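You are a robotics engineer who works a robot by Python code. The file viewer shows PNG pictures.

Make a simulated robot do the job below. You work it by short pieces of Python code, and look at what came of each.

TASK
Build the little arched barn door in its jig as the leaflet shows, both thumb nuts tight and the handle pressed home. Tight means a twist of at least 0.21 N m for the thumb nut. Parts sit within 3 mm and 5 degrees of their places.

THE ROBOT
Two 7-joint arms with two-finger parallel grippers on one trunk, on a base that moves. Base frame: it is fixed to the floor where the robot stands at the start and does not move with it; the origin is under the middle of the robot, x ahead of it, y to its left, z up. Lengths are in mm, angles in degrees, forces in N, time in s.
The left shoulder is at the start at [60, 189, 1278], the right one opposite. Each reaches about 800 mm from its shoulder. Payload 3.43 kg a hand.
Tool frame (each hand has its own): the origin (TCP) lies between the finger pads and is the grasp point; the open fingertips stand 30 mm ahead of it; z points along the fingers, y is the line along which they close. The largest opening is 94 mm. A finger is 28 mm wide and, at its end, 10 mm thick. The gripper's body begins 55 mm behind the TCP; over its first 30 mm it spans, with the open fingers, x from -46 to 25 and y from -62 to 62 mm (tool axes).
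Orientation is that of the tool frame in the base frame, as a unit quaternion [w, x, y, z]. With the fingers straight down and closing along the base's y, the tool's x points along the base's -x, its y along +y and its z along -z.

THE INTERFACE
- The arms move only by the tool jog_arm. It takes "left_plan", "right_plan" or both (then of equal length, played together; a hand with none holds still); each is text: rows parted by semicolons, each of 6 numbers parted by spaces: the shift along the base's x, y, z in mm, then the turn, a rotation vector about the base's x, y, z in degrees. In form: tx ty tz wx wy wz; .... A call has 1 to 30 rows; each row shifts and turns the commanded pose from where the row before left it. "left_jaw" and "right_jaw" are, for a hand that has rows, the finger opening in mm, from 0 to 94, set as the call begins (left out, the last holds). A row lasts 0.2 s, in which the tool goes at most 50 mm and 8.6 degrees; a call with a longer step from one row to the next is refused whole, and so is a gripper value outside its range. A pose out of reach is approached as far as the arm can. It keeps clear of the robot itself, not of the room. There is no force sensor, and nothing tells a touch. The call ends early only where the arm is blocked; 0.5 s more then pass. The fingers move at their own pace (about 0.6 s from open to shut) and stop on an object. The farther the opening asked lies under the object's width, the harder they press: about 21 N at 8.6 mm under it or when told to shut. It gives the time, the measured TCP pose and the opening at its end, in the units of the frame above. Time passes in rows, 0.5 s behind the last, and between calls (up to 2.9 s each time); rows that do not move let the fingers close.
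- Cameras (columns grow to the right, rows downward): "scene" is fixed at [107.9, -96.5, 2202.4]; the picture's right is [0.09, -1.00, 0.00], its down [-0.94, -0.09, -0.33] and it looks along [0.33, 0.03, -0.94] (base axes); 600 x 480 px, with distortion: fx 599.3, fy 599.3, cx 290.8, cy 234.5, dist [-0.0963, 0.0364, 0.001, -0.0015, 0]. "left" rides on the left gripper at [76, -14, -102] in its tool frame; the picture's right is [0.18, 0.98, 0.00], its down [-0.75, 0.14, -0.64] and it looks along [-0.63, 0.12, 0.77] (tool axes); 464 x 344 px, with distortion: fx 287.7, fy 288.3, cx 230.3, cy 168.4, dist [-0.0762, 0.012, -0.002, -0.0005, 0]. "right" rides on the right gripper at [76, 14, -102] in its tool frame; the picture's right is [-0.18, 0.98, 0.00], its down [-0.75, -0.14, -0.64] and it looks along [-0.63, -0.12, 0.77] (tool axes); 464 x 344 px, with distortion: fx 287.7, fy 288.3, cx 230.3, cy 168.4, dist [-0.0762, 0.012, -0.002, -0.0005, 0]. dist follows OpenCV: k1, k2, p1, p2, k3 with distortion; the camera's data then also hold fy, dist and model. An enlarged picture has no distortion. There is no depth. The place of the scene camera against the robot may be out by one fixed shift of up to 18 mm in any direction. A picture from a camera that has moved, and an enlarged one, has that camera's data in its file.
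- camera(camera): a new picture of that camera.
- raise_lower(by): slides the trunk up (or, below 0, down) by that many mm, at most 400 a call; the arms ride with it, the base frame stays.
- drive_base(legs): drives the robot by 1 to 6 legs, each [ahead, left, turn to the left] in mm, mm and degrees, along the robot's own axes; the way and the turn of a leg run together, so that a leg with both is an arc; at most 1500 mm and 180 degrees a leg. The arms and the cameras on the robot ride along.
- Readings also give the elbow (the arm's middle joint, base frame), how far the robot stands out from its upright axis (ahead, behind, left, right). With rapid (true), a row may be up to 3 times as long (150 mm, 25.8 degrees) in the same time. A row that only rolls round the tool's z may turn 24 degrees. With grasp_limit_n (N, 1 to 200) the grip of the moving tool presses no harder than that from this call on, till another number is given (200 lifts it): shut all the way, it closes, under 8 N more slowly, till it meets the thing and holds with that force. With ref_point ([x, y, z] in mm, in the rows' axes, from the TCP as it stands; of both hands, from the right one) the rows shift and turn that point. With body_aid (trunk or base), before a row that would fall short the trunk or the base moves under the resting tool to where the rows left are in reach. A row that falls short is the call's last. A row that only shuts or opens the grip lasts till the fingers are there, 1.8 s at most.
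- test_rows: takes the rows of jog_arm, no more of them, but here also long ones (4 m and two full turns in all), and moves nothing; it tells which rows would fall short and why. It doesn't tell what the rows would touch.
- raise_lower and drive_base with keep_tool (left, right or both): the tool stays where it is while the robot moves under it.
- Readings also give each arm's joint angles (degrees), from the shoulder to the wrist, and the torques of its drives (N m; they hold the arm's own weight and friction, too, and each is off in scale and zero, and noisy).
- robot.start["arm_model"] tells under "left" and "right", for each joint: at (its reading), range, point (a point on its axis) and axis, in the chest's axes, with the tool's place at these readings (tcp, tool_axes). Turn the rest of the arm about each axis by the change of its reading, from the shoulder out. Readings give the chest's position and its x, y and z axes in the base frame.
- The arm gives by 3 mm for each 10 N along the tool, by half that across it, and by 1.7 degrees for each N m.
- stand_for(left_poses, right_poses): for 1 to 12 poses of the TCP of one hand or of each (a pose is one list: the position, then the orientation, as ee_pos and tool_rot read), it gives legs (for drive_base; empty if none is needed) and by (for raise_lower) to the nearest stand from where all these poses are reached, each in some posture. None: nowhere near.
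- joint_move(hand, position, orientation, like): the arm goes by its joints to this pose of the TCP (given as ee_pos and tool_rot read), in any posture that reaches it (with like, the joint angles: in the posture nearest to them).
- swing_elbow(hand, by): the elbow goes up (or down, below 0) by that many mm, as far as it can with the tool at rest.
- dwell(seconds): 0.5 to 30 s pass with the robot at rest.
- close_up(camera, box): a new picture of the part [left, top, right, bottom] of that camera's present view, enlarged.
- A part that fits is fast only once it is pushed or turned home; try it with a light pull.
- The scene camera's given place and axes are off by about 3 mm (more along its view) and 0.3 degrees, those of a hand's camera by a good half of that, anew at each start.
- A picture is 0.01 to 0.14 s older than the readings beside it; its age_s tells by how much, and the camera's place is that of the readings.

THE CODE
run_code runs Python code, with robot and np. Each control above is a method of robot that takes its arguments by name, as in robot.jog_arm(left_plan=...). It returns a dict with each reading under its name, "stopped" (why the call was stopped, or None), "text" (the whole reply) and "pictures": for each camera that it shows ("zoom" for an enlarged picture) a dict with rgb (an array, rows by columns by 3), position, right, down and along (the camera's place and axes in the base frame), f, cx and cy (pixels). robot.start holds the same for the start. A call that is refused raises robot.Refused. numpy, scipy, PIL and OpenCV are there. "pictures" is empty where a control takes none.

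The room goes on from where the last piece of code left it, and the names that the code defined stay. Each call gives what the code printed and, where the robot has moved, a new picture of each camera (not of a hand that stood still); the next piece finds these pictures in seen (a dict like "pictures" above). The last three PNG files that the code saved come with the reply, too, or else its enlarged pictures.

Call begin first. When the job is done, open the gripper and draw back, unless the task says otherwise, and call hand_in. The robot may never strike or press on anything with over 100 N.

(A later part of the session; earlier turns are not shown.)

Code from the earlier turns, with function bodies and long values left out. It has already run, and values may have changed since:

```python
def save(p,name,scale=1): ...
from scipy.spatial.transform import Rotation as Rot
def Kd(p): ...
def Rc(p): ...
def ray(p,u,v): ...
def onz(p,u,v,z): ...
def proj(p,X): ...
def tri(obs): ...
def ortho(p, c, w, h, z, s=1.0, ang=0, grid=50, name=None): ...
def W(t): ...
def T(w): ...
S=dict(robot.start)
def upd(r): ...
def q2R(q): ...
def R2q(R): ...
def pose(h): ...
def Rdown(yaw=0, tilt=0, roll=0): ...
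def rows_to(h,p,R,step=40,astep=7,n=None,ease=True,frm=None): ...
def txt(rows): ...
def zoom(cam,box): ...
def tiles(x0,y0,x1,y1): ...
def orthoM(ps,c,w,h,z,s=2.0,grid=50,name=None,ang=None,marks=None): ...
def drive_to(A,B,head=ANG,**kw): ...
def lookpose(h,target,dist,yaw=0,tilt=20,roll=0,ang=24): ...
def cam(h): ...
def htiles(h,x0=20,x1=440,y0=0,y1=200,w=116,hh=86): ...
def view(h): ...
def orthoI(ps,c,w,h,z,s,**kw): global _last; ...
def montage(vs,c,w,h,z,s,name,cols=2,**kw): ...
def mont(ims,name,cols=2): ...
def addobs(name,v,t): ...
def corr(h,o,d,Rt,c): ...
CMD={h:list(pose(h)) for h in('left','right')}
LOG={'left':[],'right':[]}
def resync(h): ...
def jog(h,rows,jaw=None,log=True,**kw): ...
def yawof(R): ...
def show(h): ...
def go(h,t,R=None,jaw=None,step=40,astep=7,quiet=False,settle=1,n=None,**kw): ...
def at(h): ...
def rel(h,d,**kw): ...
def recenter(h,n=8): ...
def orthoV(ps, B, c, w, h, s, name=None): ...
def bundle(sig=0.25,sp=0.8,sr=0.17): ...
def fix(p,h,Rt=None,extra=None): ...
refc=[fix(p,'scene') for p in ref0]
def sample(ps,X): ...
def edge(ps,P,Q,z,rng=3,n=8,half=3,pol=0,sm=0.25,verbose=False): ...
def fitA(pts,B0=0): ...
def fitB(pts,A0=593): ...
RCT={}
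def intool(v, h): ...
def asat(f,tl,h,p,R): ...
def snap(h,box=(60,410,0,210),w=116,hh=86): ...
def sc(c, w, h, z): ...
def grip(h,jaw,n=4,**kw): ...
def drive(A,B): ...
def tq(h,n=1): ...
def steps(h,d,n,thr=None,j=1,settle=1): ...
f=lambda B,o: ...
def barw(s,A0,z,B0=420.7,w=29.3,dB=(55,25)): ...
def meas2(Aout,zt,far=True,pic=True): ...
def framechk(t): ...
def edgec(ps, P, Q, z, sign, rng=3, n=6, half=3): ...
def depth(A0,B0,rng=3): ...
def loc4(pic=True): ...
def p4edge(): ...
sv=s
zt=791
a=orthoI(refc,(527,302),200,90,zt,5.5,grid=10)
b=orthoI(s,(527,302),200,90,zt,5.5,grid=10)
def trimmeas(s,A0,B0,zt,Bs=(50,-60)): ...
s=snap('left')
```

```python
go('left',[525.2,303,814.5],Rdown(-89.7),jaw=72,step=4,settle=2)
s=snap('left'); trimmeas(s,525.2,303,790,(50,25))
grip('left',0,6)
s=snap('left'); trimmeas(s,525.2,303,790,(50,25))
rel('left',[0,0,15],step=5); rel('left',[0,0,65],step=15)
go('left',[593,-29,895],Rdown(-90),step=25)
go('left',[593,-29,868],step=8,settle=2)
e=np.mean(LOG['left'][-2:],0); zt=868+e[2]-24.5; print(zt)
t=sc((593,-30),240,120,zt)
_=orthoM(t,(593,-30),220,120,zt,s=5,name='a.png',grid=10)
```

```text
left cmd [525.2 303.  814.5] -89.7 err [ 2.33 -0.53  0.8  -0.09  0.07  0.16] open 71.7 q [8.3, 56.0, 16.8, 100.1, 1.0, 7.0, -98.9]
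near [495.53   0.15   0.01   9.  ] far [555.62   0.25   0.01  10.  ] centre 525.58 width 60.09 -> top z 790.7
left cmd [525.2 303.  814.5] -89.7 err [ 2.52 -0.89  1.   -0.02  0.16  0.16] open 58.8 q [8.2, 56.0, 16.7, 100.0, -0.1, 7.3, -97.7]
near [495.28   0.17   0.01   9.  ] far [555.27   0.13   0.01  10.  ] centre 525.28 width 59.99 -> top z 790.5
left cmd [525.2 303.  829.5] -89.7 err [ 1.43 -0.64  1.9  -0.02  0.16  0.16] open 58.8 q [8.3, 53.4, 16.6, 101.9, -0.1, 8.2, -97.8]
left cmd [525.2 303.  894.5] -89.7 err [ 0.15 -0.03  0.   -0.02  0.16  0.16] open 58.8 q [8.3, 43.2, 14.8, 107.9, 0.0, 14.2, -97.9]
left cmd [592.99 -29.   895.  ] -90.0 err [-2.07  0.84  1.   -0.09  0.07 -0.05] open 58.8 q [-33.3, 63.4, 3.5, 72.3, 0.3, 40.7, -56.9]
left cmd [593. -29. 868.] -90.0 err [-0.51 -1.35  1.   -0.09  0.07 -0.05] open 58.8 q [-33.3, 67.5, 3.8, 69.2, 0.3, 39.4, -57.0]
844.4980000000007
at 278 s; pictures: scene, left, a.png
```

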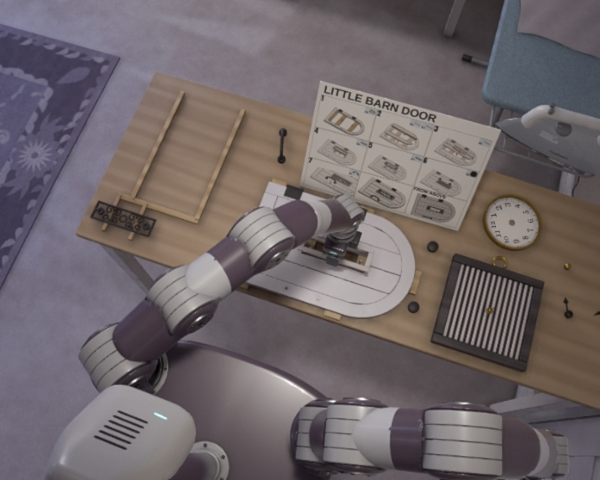

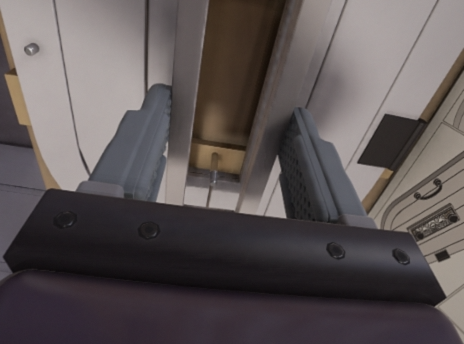

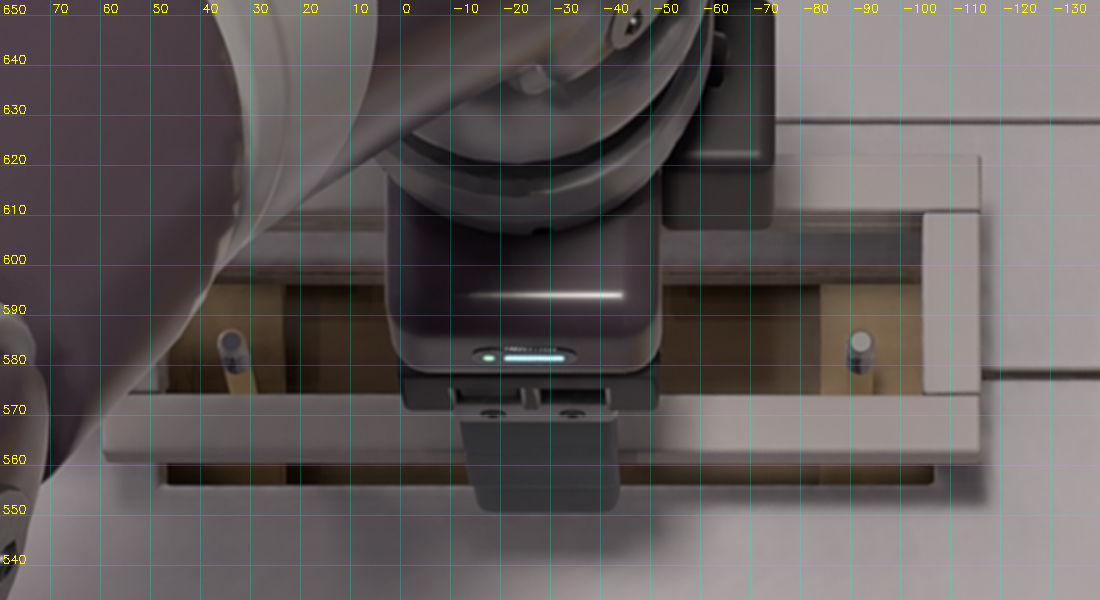

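```python
go('left',[594,-29.2,838],step=5,settle=2)
def locframe(s):
    camA=T(s[0]['position'])[0]; camz=s[0]['position'][2]; c=at('left')
    a=fitA(edge(s,(489.8,c[1]+45),(489.8,c[1]+15),798,pol='dark',rng=4),c[1]); b=fitA(edge(s,(645.6,c[1]+45),(645.6,c[1]+15),798,pol='dark',rng=4),c[1])
    k=(645.6-489.8)/(b[0]-a[0]); dz=(k-1)*(camz-798); dA=489.8-(camA+(a[0]-camA)*k)
    print('hand: dz %.2f dA %.2f  seam ang %.2f %.2f'%(dz,dA,a[1],b[1]),a[2:],b[2:]); return dz,dA
def loctrim():
    s=snap('left'); dz,dA=locframe(s); zt=at('left')[2]+dz-24.2
    t=sc((593,-30),240,100,zt)
    print('zt %.1f'%zt,'inner near edge',fitA(np.r_[edge(t,(574.8,-55),(574.8,-98),zt,pol=-1,rng=2.5),edge(t,(574.8,42),(574.8,10),zt,pol=-1,rng=2.5)],-28),'(574.8 wanted)  inner right',fitB(edge(t,(580,-104.7),(606,-104.7),zt,pol=-1,rng=2.5,half=2)),'(-104.7 wanted)')
    _=orthoM(t,(593,-30),220,100,zt,s=5,name='a.png',grid=10)
loctrim()
```

```text
left cmd [594.  -29.2 838. ] -90.0 err [ 2.28  0.61 -0.1  -0.09  0.07 -0.05] open 58.8 q [-33.1, 72.3, 4.0, 65.3, 0.3, 38.3, -57.1]
Traceback (most recent call last):
  File "code60", line 13, in <module>
    loctrim()
    ~~~~~~~^^
  File "code60", line 9, in loctrim
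    s=snap('left'); dz,dA=locframe(s); zt=at('left')[2]+dz-24.2
                          ~~~~~~~~^^^
  File "code60", line 5, in locframe
    a=fitA(edge(s,(489.8,c[1]+45),(489.8,c[1]+15),798,pol='dark',rng=4),c[1]); b=fitA(edge(s,(645.6,c[1]+45),(645.6,c[1]+15),798,pol='dark',rng=4),c[1])
  File "code22", line 9, in fitA
    k=np.polyfit(pts[m,1]-B0,pts[m,0],1); r=pts[:,0]-np.polyval(k,pts[:,1]-B0); m=abs(r)<max(0.25,2*np.median(abs(r)))
                 ~~~^^^^^
IndexError: too many indices for array: array is 1-dimensional, but 2 were indexed
at 280 s; pictures: scene, left, 1016_zoom.png, 1017_zoom.png, 1018_zoom.png
```

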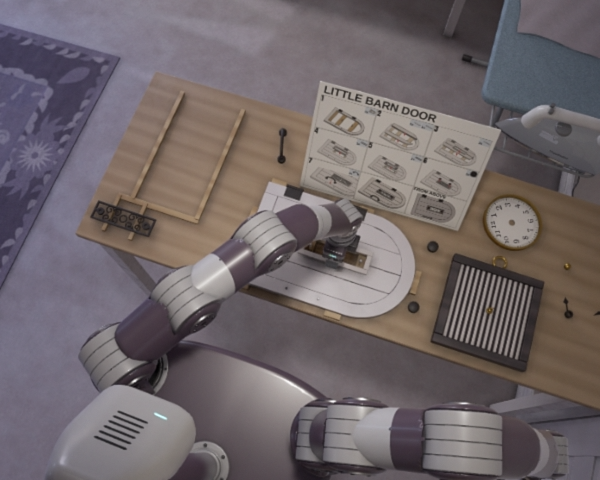

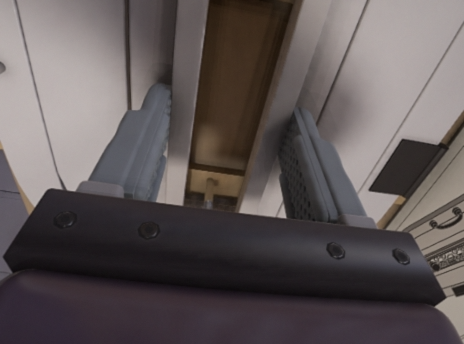

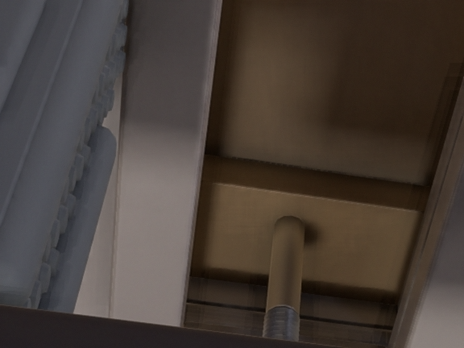

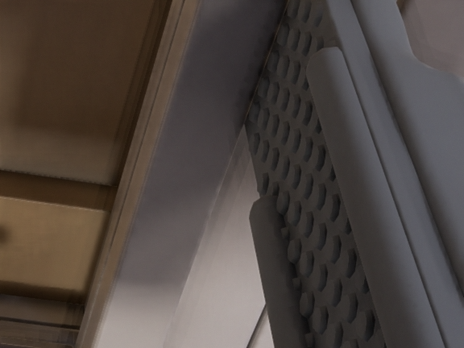

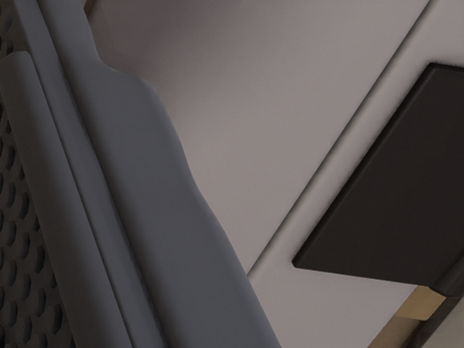

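```python
def snap(h,box=(0,464,0,210),w=116,hh=86):
    f=cam(h); tl=htiles(h,*box,w,hh); return asat(f,tl,h,*CMD[h])
def locframe(s):
    camA=T(s[0]['position'])[0]; camz=s[0]['position'][2]; c=at('left')
    a=fitA(edge(s,(489.8,c[1]+30),(489.8,c[1]-20),798,pol='dark',rng=4),c[1]); b=fitA(edge(s,(695.7,c[1]+45),(695.7,c[1]-5),798,pol='dark',rng=4),c[1])
    k=(695.9-489.8)/(b[0]-a[0]); dz=(k-1)*(camz-798); dA=489.8-(camA+(a[0]-camA)*k)
    print('hand: dz %.2f dA %.2f  seam ang %.2f %.2f'%(dz,dA,a[1],b[1]),a[2:],b[2:]); return dz,dA
loctrim()
```

```text
hand: dz 0.32 dA 0.67  seam ang 0.07 -0.09 [0.01 8.  ] [0.02 8.  ]
zt 814.1 inner near edge [576.17  -0.15   0.01  16.  ] (574.8 wanted)  inner right [-104.26    0.49    0.03    8.  ] (-104.7 wanted)
at 280 s; pictures: a.png
```

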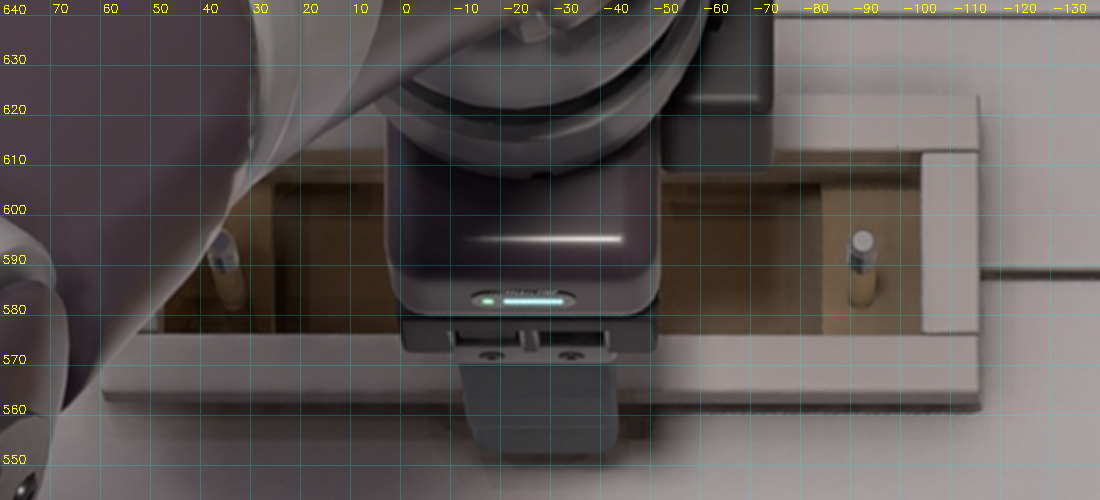

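```python
go('left',[592.5,-29.6,836],settle=2)
loctrim()
steps('left',[0,0,-1.2],8,thr=1.8)
loctrim()
```

```text
left cmd [592.5 -29.6 836. ] -90.0 err [ 0.36  0.27  0.3  -0.09  0.07 -0.05] open 58.8 q [-33.2, 72.3, 4.2, 65.6, 0.3, 37.8, -57.0]
hand: dz 0.28 dA 0.32  seam ang 0.09 -0.08 [0.02 8.  ] [0.01 8.  ]
zt 812.1 inner near edge [574.46  -0.14   0.02  16.  ] (574.8 wanted)  inner right [-103.86    0.55    0.04    8.  ] (-104.7 wanted)
   start [592.5 -29.6 836. ] [ -0.23 -19.71 -10.59  -5.32   0.01  -0.04  -0.01]
   [592.5 -29.6 834.8] err [ 0.72 -0.37  0.5 ] dT [ 0.25  0.3   0.45  0.53  0.13 -0.16 -0.02]
   [592.5 -29.6 833.6] err [ 0.96 -0.92  1.6 ] dT [ 0.54 -1.28 -0.03  0.36 -0.03  0.01 -0.03]
   [592.5 -29.6 832.4] err [ 0.7  -0.68  1.1 ] dT [ 0.19 -1.34 -0.13  0.36 -0.04 -0.04  0.  ]
   [592.5 -29.6 831.2] err [ 0.21 -0.39  0.8 ] dT [ 0.33 -0.92 -0.01  0.17  0.   -0.14 -0.01]
   [592.5 -29.6 830. ] err [ 0.03 -2.59  1.1 ] dT [ 0.37 -0.98  0.31  0.53  0.1  -0.1  -0.03]
   [592.5 -29.6 828.8] err [ 0.3  -2.01  2.2 ] dT [-0.27  2.51  1.85  1.03  0.26 -0.42 -0.15]
hand: dz -0.42 dA -1.32  seam ang 0.06 6.79 [0.01 8.  ] [1.71 8.  ]
zt 804.2 inner near edge [575.01  -0.19   0.02  16.  ] (574.8 wanted)  inner right [-105.09    0.39    0.02    8.  ] (-104.7 wanted)
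at 284 s; pictures: scene, left, a.png
```

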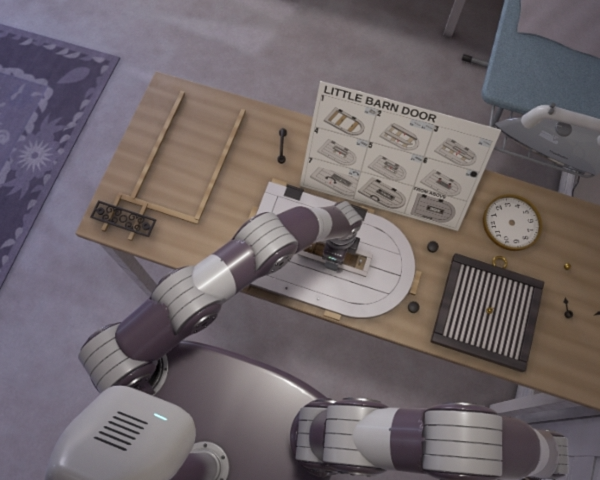

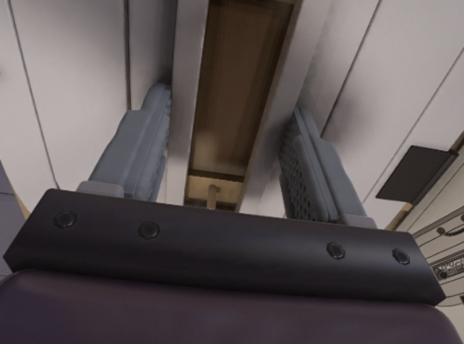

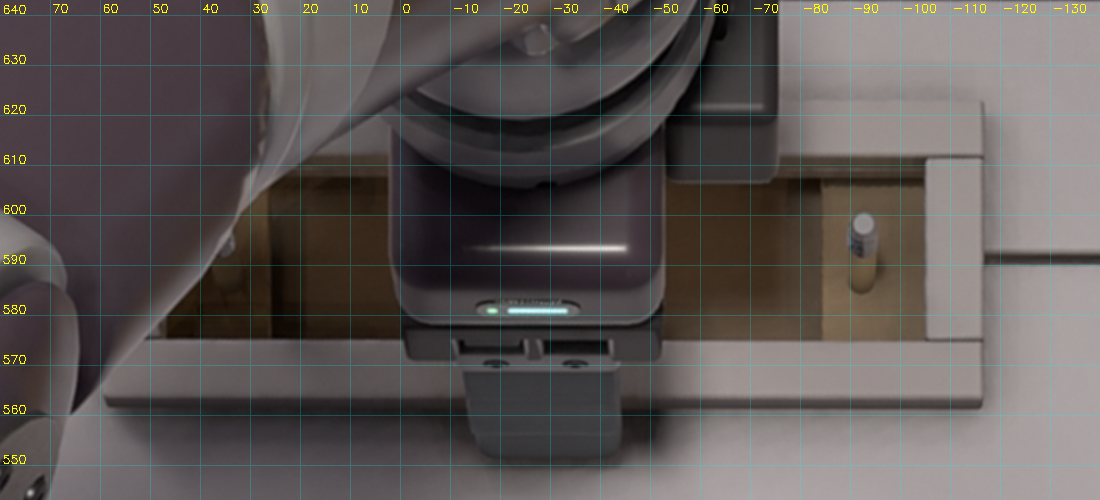

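```python
rel('left',[0,0,0.8])
grip('left',70,4)
rel('left',[0,0,15],step=6); rel('left',[0,0,55],step=20)
go('left',[513,507,900],Rdown(-90),jaw=66)
t=sc((593,-28),240,120,805.5); ref5=t
zg=794.5
a=orthoI(t,(593,-28),200,80,805.5,5.5,grid=10); b=orthoI(refc,(513,507),200,80,zg,5.5,grid=10)
go('left',[513,507,845],step=15,settle=2)
s=snap('left')
c=orthoI(s,(513,507),200,80,zg,5.5,grid=10)
mont([a,b,c],'a.png',1)
_=orthoV(sv,520,(513,795),90,50,11,name='b.png')
```

```text
left cmd [592.5 -29.6 829.6] -90.0 err [-0.04 -2.3   1.4  -0.16 -0.02  0.04] open 58.8 q [-33.4, 73.2, 4.3, 64.9, 0.2, 37.6, -56.8]
left cmd [592.5 -29.6 829.6] -90.0 err [-0.55 -1.91  0.3   0.   -0.    0.04] open 70.1 q [-33.5, 73.3, 4.3, 64.8, 0.1, 37.6, -56.6]
left cmd [592.5 -29.6 844.6] -90.0 err [-0.34  1.02  0.2   0.   -0.    0.04] open 70.1 q [-33.3, 70.7, 4.5, 66.7, 0.1, 38.0, -56.8]
left cmd [592.5 -29.6 899.6] -90.0 err [ 0.21  0.85 -1.    0.   -0.    0.04] open 70.1 q [-33.3, 62.9, 4.3, 71.6, 0.1, 41.1, -56.8]
left cmd [513.   507.01 900.  ] -90.0 err [-0.41 -0.68  1.8  -0.18  0.14 -0.05] open 66.1 q [36.8, 48.3, 14.0, 90.8, 0.1, 27.0, -126.9]
left cmd [513. 507. 845.] -90.0 err [ 0.06 -0.04  0.5  -0.09  0.07 -0.05] open 66.1 q [36.7, 56.5, 15.7, 85.4, 0.0, 22.4, -126.8]
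at 293 s; pictures: scene, left, a.png, b.png
```

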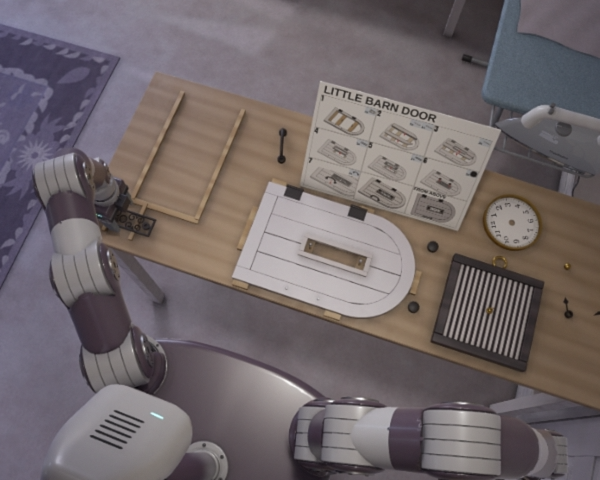

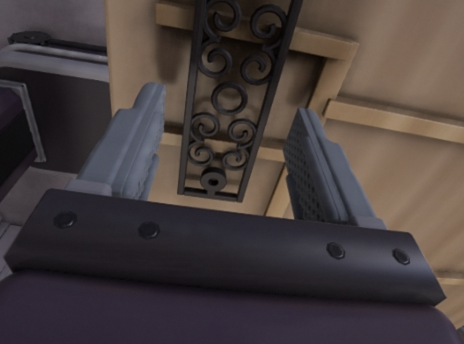

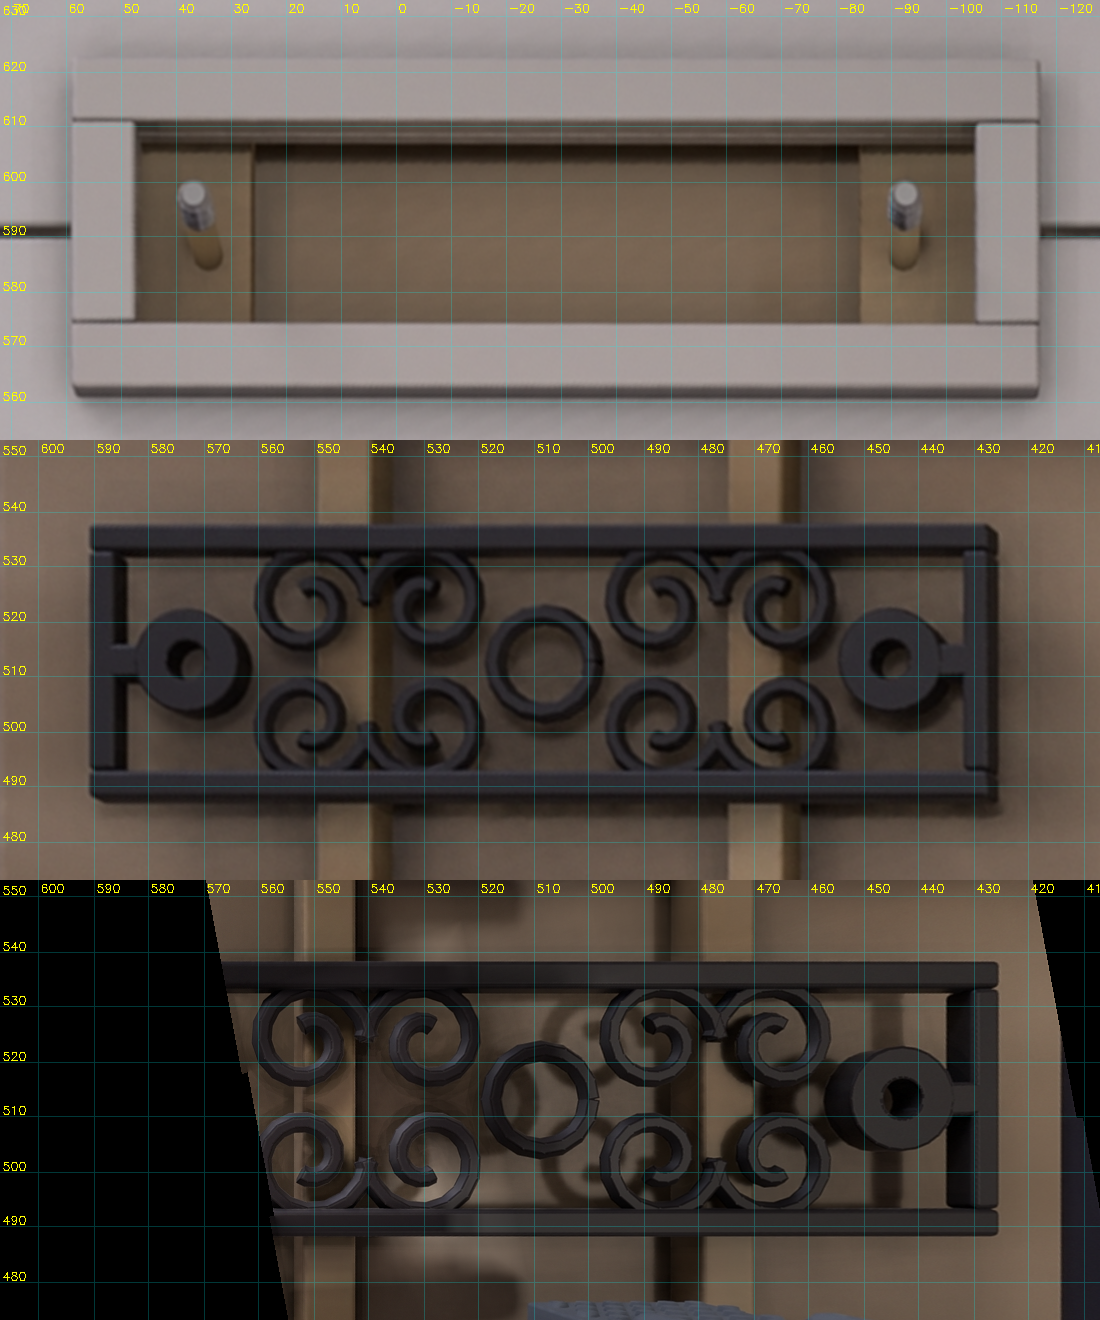

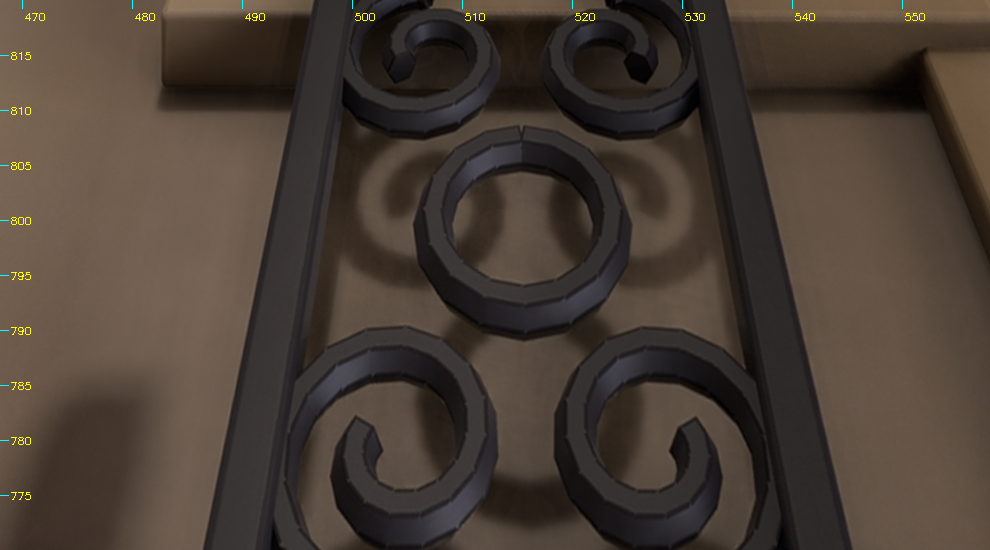

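```python
def grmeas(s,A0,B0,zt,Bs=(50,-60),w0=49.0):
    a=fitA(edge(s,(A0-24.7,B0+Bs[0]),(A0-24.7,B0+Bs[1]),zt,pol=-1,rng=2.5,n=12,half=2),B0); b=fitA(edge(s,(A0+24.7,B0+Bs[0]),(A0+24.7,B0+Bs[1]),zt,pol=1,rng=2.5,n=12,half=2),B0)
    camz=s[0]['position'][2]; w=b[0]-a[0]
    print('near',a,'far',b,'centre %.2f width %.2f -> top z %.1f'%((a[0]+b[0])/2,w,camz-(camz-zt)*w0/w))
grmeas(refc,513,509,794.3,(70,-70))
grmeas(s,513.3,509,794.5,(40,-70))
go('left',[513.3,509,821.5],Rdown(-90),jaw=62,step=4,settle=2)
s=snap('left'); grmeas(s,513.3,509,796,(55,25))
_=orthoM(s,(513,500),160,80,796,s=6.5,grid=10,name='a.png')
```

```text
near [486.96  -0.06   0.03   9.  ] far [537.61   0.1    0.07  10.  ] centre 512.29 width 50.65 -> top z 840.1
near [488.27   0.01   0.02  10.  ] far [538.25  -0.     0.    11.  ] centre 513.26 width 49.98 -> top z 797.5
left cmd [513.3 509.  821.5] -90.0 err [ 1.95  0.76  0.2  -0.09  0.07 -0.05] open 62.0 q [36.8, 60.5, 15.8, 82.3, -0.1, 21.5, -126.8]
near [487.55   0.     0.05   7.  ] far [536.6   -0.3    0.04  10.  ] centre 512.07 width 49.05 -> top z 796.1
at 295 s; pictures: scene, left, a.png
```

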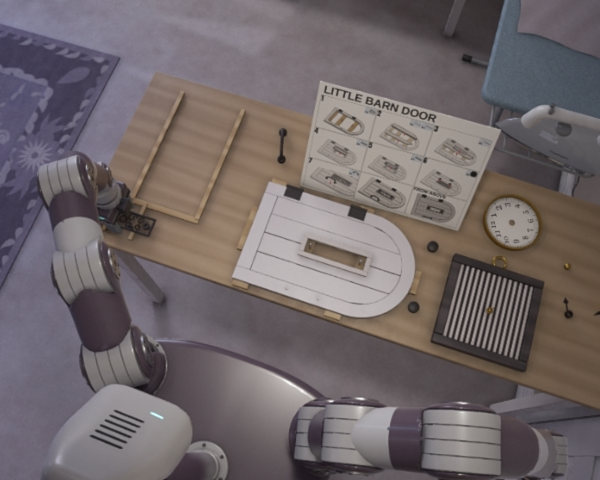

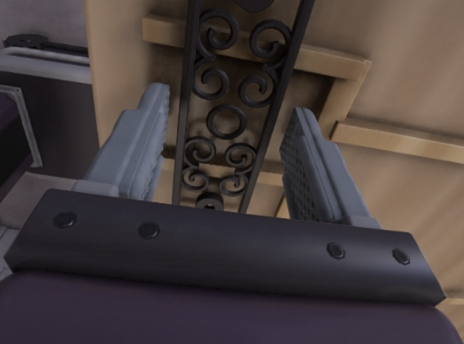

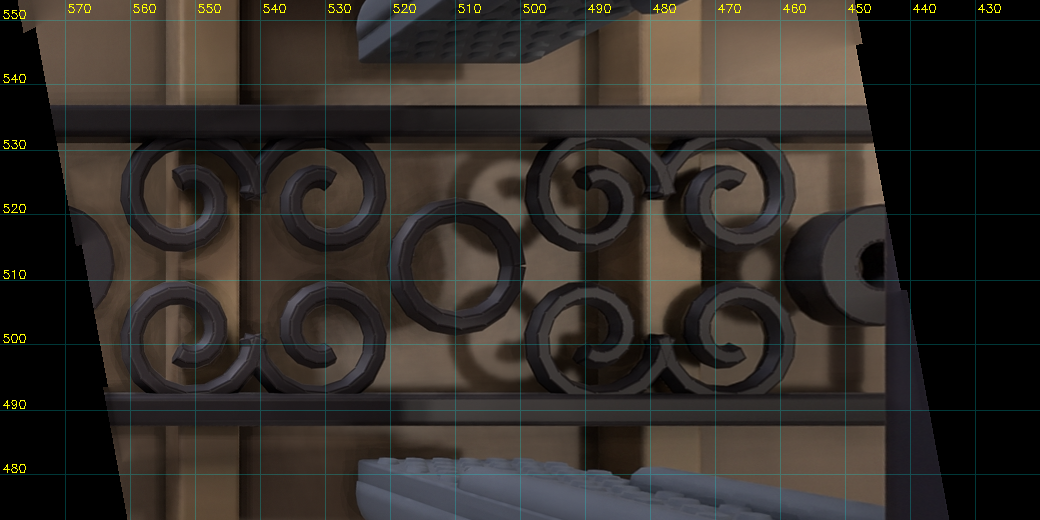

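```python
go('left',[512.3,509,821.3])
grip('left',0,6)
rel('left',[0,0,15],step=5)
s=snap('left'); grmeas(s,512.3,509,at('left')[2]-25.3,(55,25))
a=orthoI(s,(512.3,500),160,80,at('left')[2]-25.3,6.5,grid=10)
rel('left',[0,0,60],step=15)
go('left',[592.6,-28.5,895],Rdown(-90),step=25)
go('left',[592.6,-28.5,862],step=6,settle=2)
s=snap('left'); dz,dA=locframe(s); zt=at('left')[2]+dz-25.3; print(zt)
t=sc((593,-30),240,120,zt)
b=orthoI(t,(593,-28),160,80,zt,6.5,grid=10)
c=orthoI(s,(593,-38),160,80,821,6.5,grid=10)
mont([a,b,c],'a.png',1)
```

```text
left cmd [512.3 509.  821.3] -90.0 err [ 0.87  0.87 -0.4  -0.09  0.07 -0.05] open 62.0 q [36.9, 60.3, 16.0, 82.6, -0.1, 21.3, -126.9]
left cmd [512.3 509.  821.3] -90.0 err [ 0.75  0.94 -0.4  -0.27  0.21 -0.12] open 49.4 q [36.9, 61.3, 14.0, 83.7, -0.2, 21.2, -126.8]
left cmd [512.3 509.  836.3] -90.0 err [ 1.76  0.16 -0.5  -0.09  0.07 -0.12] open 49.4 q [36.8, 58.9, 14.0, 85.2, -0.2, 22.1, -126.6]
near [487.6   0.    0.   10. ] far [536.55  -0.19   0.09  12.  ] centre 512.07 width 48.95 -> top z 810.9
left cmd [512.3 509.  896.3] -90.0 err [-0.42  1.07  0.4  -0.09  0.07 -0.12] open 49.4 q [36.9, 49.2, 12.7, 90.9, -0.2, 27.5, -126.7]
left cmd [592.59 -28.5  895.  ] -90.0 err [-0.7  -0.25  0.2  -0.11  0.23 -0.12] open 49.4 q [-33.3, 61.4, 7.3, 69.4, 0.2, 42.0, -56.9]
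left cmd [592.6 -28.5 862. ] -90.0 err [ 1.07  0.91  0.4  -0.09  0.07 -0.12] open 49.4 q [-33.1, 66.0, 7.8, 66.2, 0.2, 40.0, -57.1]
hand: dz 0.08 dA 0.49  seam ang 0.00 -0.00 [0. 8.] [0. 8.]
836.7825925699036
at 306 s; pictures: scene, left, a.png
```

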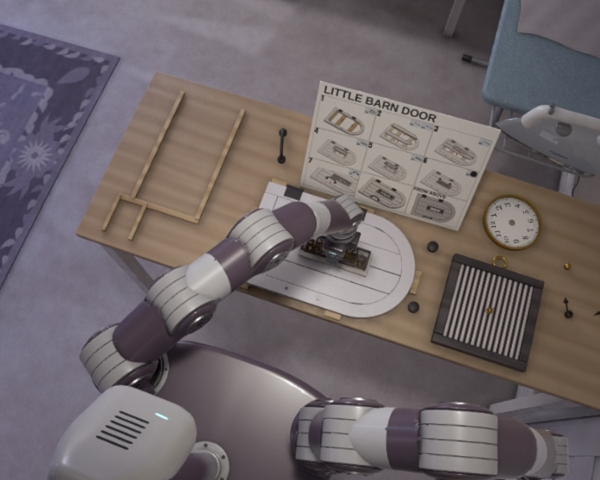

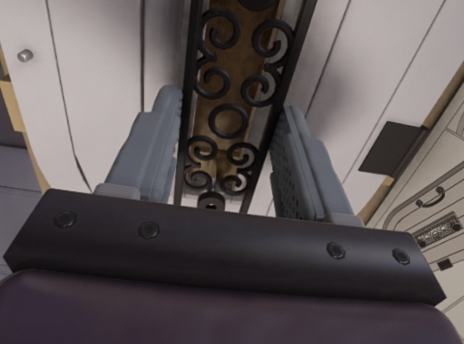

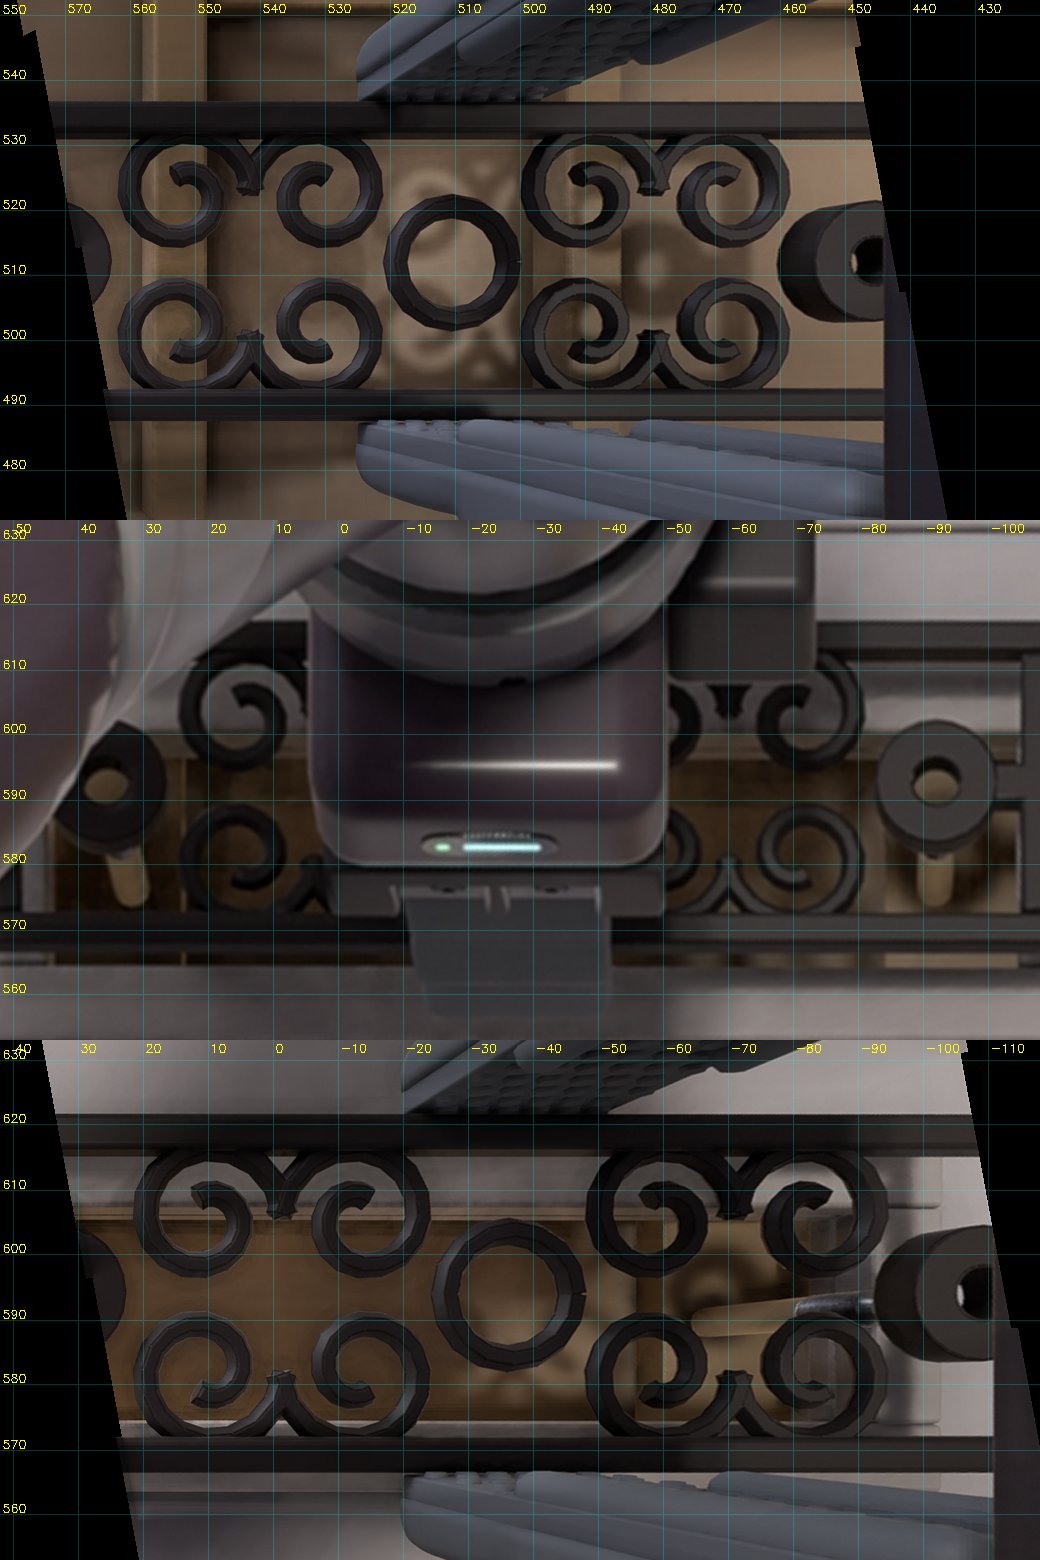

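```python
print('studs'); _a=orthoI(ref5,(592.6,35.5),16,16,821,16,grid=2); _b=orthoI(ref5,(592.6,-92.4),16,16,821,16,grid=2)
def holes(name='a.png'):
    s=snap('left'); dz,dA=locframe(s); zt=at('left')[2]+dz-25.3; print('top z',zt)
    t=sc((593,-28),160,40,zt)
    mk=lambda B:[np.c_[592.6+3.8*np.cos(np.linspace(0,6.3,40)),B+3.8*np.sin(np.linspace(0,6.3,40))]]
    mont([orthoI(t,(592.6,35.5),26,26,zt,16,grid=0,marks=mk(35.5)),orthoI(t,(592.6,-92.4),26,26,zt,16,grid=0,marks=mk(-92.4))],name,2)
mont([_a,_b],'b.png',2)
go('left',[592.4,-28.8,854],step=2,settle=2)
holes()
```

```text
studs
left cmd [592.4 -28.8 854. ] -90.0 err [ 1.96 -0.78 -0.3   0.05  0.25 -0.05] open 49.4 q [-33.1, 67.5, 7.8, 65.0, 0.2, 39.8, -57.1]
hand: dz -0.35 dA 1.25  seam ang 0.00 0.06 [0. 8.] [0.01 8.  ]
top z 828.3520031831052
at 307 s; pictures: scene, left, b.png, a.png
```

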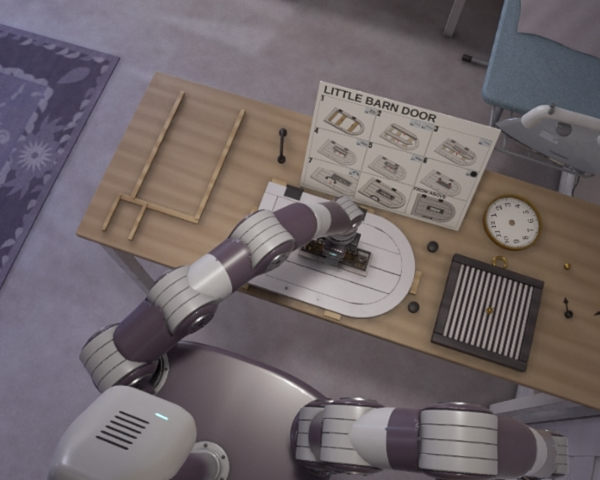

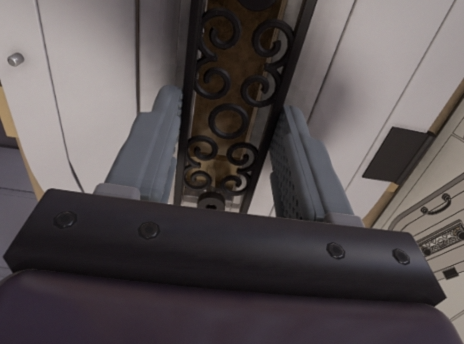

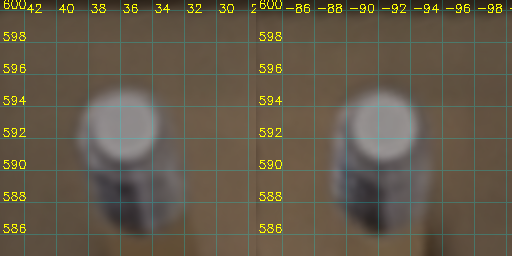

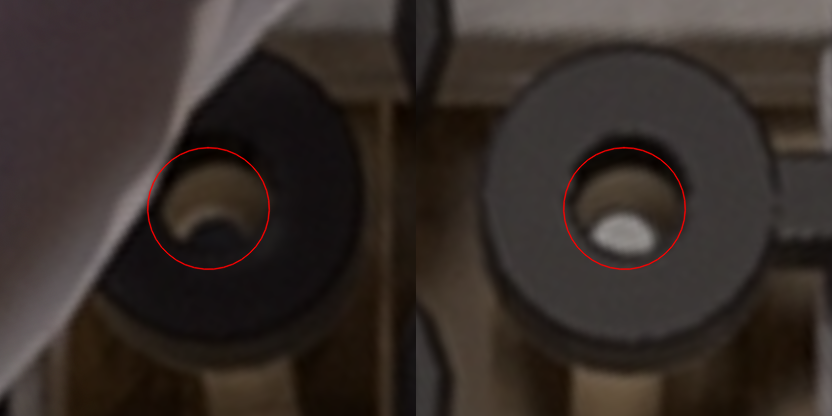

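```python
rel('left',[-0.8,0.3,-0.5])
steps('left',[0,0,-1.5],4,thr=2)
holes()
```

```text
left cmd [591.6 -28.5 853.5] -90.0 err [ 1.36  0.01 -0.4  -0.02  0.16 -0.05] open 49.4 q [-33.2, 67.2, 8.0, 65.5, 0.2, 39.3, -57.0]
   start [591.6 -28.5 853.5] [  0.21 -21.1  -11.43  -5.52  -0.02   0.16  -0.03]
   [591.6 -28.5 852. ] err [ 1.21 -0.64 -0.7 ] dT [ 0.04  0.06  0.08  0.06  0.   -0.01  0.01]
   [591.6 -28.5 850.5] err [ 1.17 -0.03  0.1 ] dT [ 0.14 -0.19  0.11  0.07  0.02 -0.18 -0.01]
   [591.6 -28.5 849. ] err [ 0.81  1.01 -0.7 ] dT [ 0.22  0.32  0.14 -0.01  0.02  0.   -0.01]
   [591.6 -28.5 847.5] err [2.16 0.11 0.5 ] dT [ 0.32  0.59 -0.01 -0.26  0.04 -0.07 -0.02]
hand: dz -0.04 dA 0.38  seam ang -0.00 -0.00 [0. 8.] [0. 8.]
top z 822.1652498923107
at 311 s; pictures: scene, left, a.png
```

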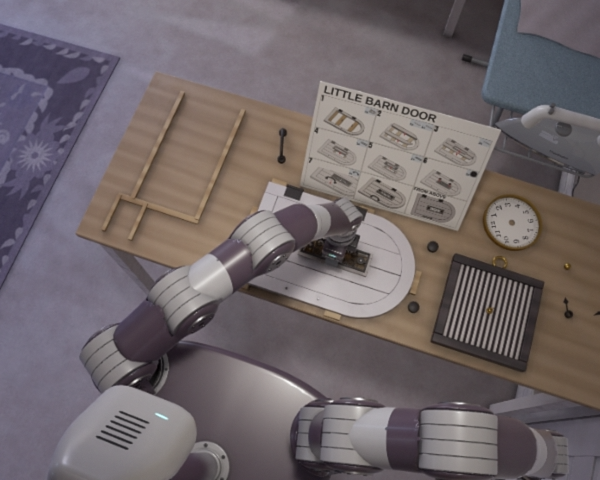

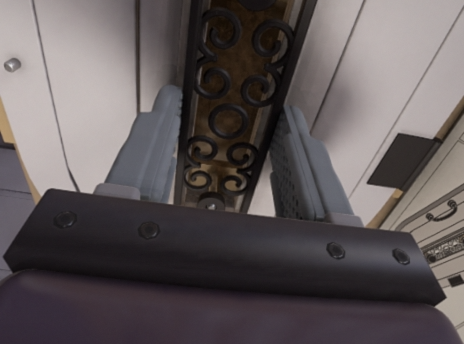

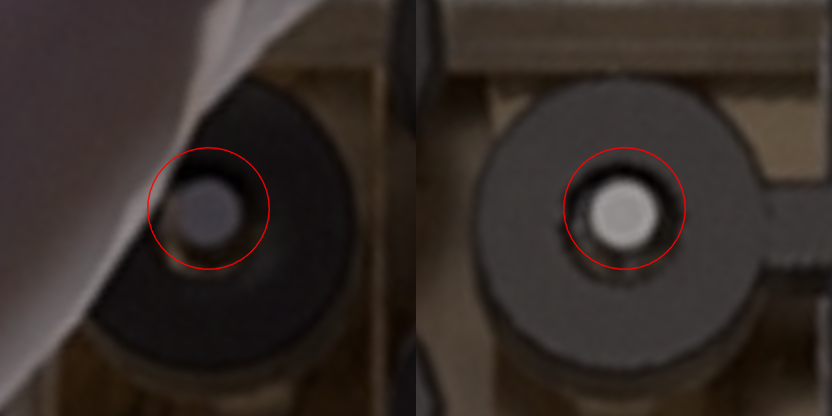

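```python
rel('left',[0.5,-0.2,-6],step=2)
steps('left',[0,0,-1.2],7,thr=1.8)
rel('left',[0,0,0.8])
grip('left',60,4)
rel('left',[0,0,15],step=6); rel('left',[0,0,55],step=20)
go('left',[480,330,930],jaw=60)
t=sc((593,-28),240,120,811.5); ref6=t
_=orthoM(t,(593,-28),200,80,811.5,s=5.5,grid=10,name='a.png')
t=sc((600,-250),80,230,795)
mont([orthoI(t,(690,-252),50,50,795,10,grid=10),orthoI(t,(528,-246),50,50,795,10,grid=10)],'b.png',2)
```

```text
left cmd [592.1 -28.7 841.5] -90.0 err [ 1.32  0.43 -0.3  -0.02  0.16 -0.05] open 49.4 q [-33.2, 69.0, 8.1, 64.1, 0.2, 38.8, -57.0]
   start [592.1 -28.7 841.5] [  0.16 -20.9  -11.28  -5.63  -0.02  -0.06  -0.03]
   [592.1 -28.7 840.3] err [ 0.91  0.02 -0.3 ] dT [ 0.06 -0.02 -0.08 -0.07  0.01  0.    0.  ]
   [592.1 -28.7 839.1] err [ 0.09  0.84 -0.3 ] dT [ 0.17  0.43  0.04  0.11 -0.01  0.06  0.  ]
   [592.1 -28.7 837.9] err [0.84 1.55 1.6 ] dT [ 0.65  1.58  0.97  0.68  0.12 -0.38 -0.09]
   [592.1 -28.7 836.7] err [0.87 1.45 2.8 ] dT [-0.1   3.05  2.08  1.4   0.2  -0.37 -0.09]
left cmd [592.1 -28.7 837.5] -90.0 err [ 0.65  1.09  2.   -0.02  0.16 -0.12] open 49.4 q [-33.2, 69.5, 8.0, 63.7, 0.2, 38.9, -57.1]
left cmd [592.1 -28.7 837.5] -90.0 err [ 0.57  0.14 -0.8   0.05  0.25  0.04] open 59.9 q [-33.2, 69.7, 8.1, 63.5, 0.2, 38.8, -57.0]
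left cmd [592.1 -28.7 852.5] -90.0 err [-0.2   1.6  -0.    0.05  0.25  0.04] open 59.7 q [-33.2, 66.9, 8.4, 65.7, 0.2, 39.1, -57.1]
left cmd [592.1 -28.7 907.5] -90.0 err [-0.71  0.34  0.3   0.05  0.25  0.04] open 59.7 q [-33.3, 59.6, 7.8, 69.7, 0.2, 43.1, -56.9]
left cmd [480. 330. 930.] -90.0 err [-0.72 -0.18  0.6  -0.04  0.32  0.04] open 59.7 q [14.3, 28.2, 25.0, 113.1, -0.3, 13.9, -104.1]
at 322 s; pictures: scene, left, a.png, b.png
```

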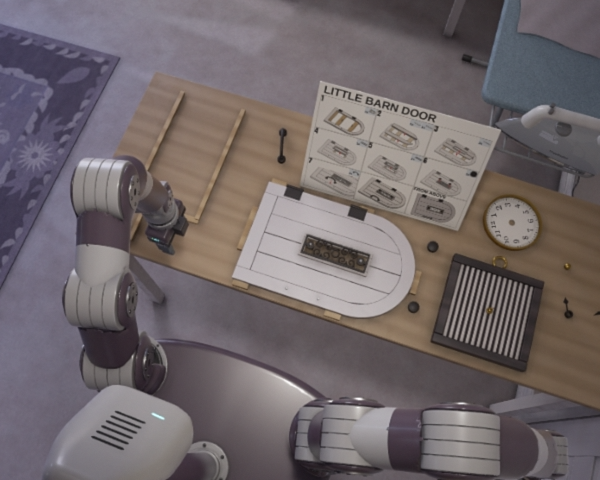

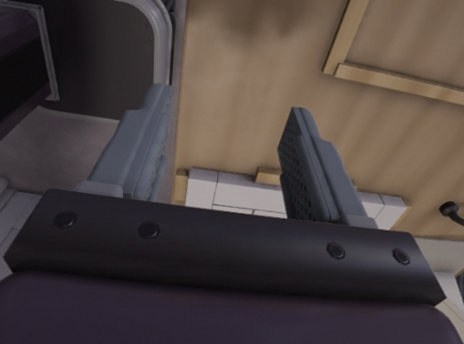

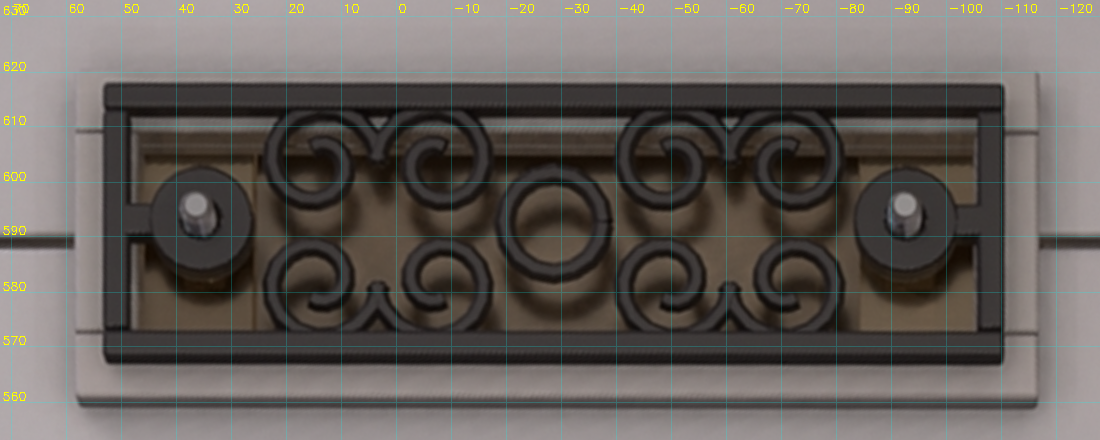

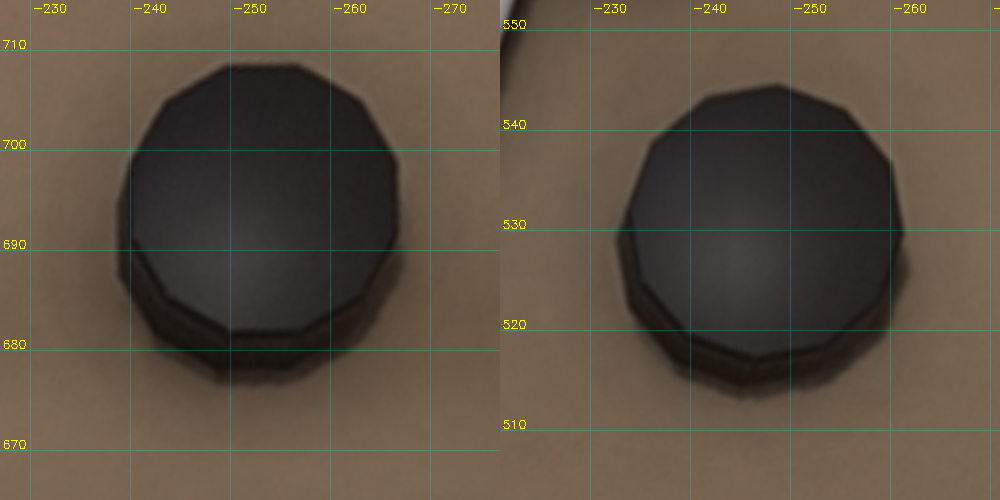

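```python
Ms=[]
for tgt,yaw in [([400,-330,1000],-20),([480,-280,940],0),([500,-250,900],20),([505,-255,880],39.6)]:
    go('right',tgt,Rdown(yaw),settle=2); f=cam('right'); Ms.append(Rot.from_matrix(pose('right')[1].T@Rc(f)))
RCT['right']=Rot.concatenate(Ms).mean().as_matrix(); print(RCT['right'].round(4).tolist())
Mx=np.diag([1,-1,1.]); print((Mx@RCT['left']@np.diag([-1,1,1.])).round(4).tolist())
recenter('right',4)
FR={};ims=[]
for j in (94,0,44):
    jog('right',[np.zeros(6)]*5,jaw=j,log=False)
    f=cam('right'); tl=htiles('right',80,390,40,200,80,60); FR[j]=dict(full=f,tiles=tl); print(j,S['right_opening'])
    ims.append(orthoI(intool(FR[j],'right'),(0,0),130,44,30,8,grid=10,ang=0))
mont(ims,'a.png',1)
```

```text
right cmd [ 400. -330. 1000.] -20.0 err [-0.96 -0.59 -1.2  -0.11  0.01  0.02] open 94.3 q [41.5, 12.2, 28.0, 115.4, -0.1, 24.3, -21.4]
right cmd [ 480. -280.  940.] 0.0 err [ 1.17  3.96 -0.5   0.13 -0.1  -0.16] open 94.3 q [25.6, 25.7, 29.8, 104.2, 0.5, 20.2, -26.0]
right cmd [ 500. -250.  900.] 20.0 err [-1.74  1.14  1.2   0.08  0.14  0.16] open 94.3 q [20.3, 32.0, 31.7, 100.0, 0.5, 16.5, -40.8]
right cmd [ 505. -255.  880.] 39.6 err [-0.16  0.76  0.6   0.15 -0.05  0.02] open 94.3 q [21.0, 35.9, 32.3, 96.7, 0.7, 15.2, -61.2]
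[[-0.1846, -0.7542, -0.6302], [0.9828, -0.142, -0.1179], [-0.0006, -0.6412, 0.7674]]
[[-0.1846, -0.754, -0.6305], [0.9828, -0.1416, -0.1185], [0.0001, -0.6415, 0.7671]]
recentred [-0.42  1.32  0.03  0.06 -0.    0.01]
94 94.3
0 0.0
44 44.1
at 333 s; pictures: scene, right, a.png
```

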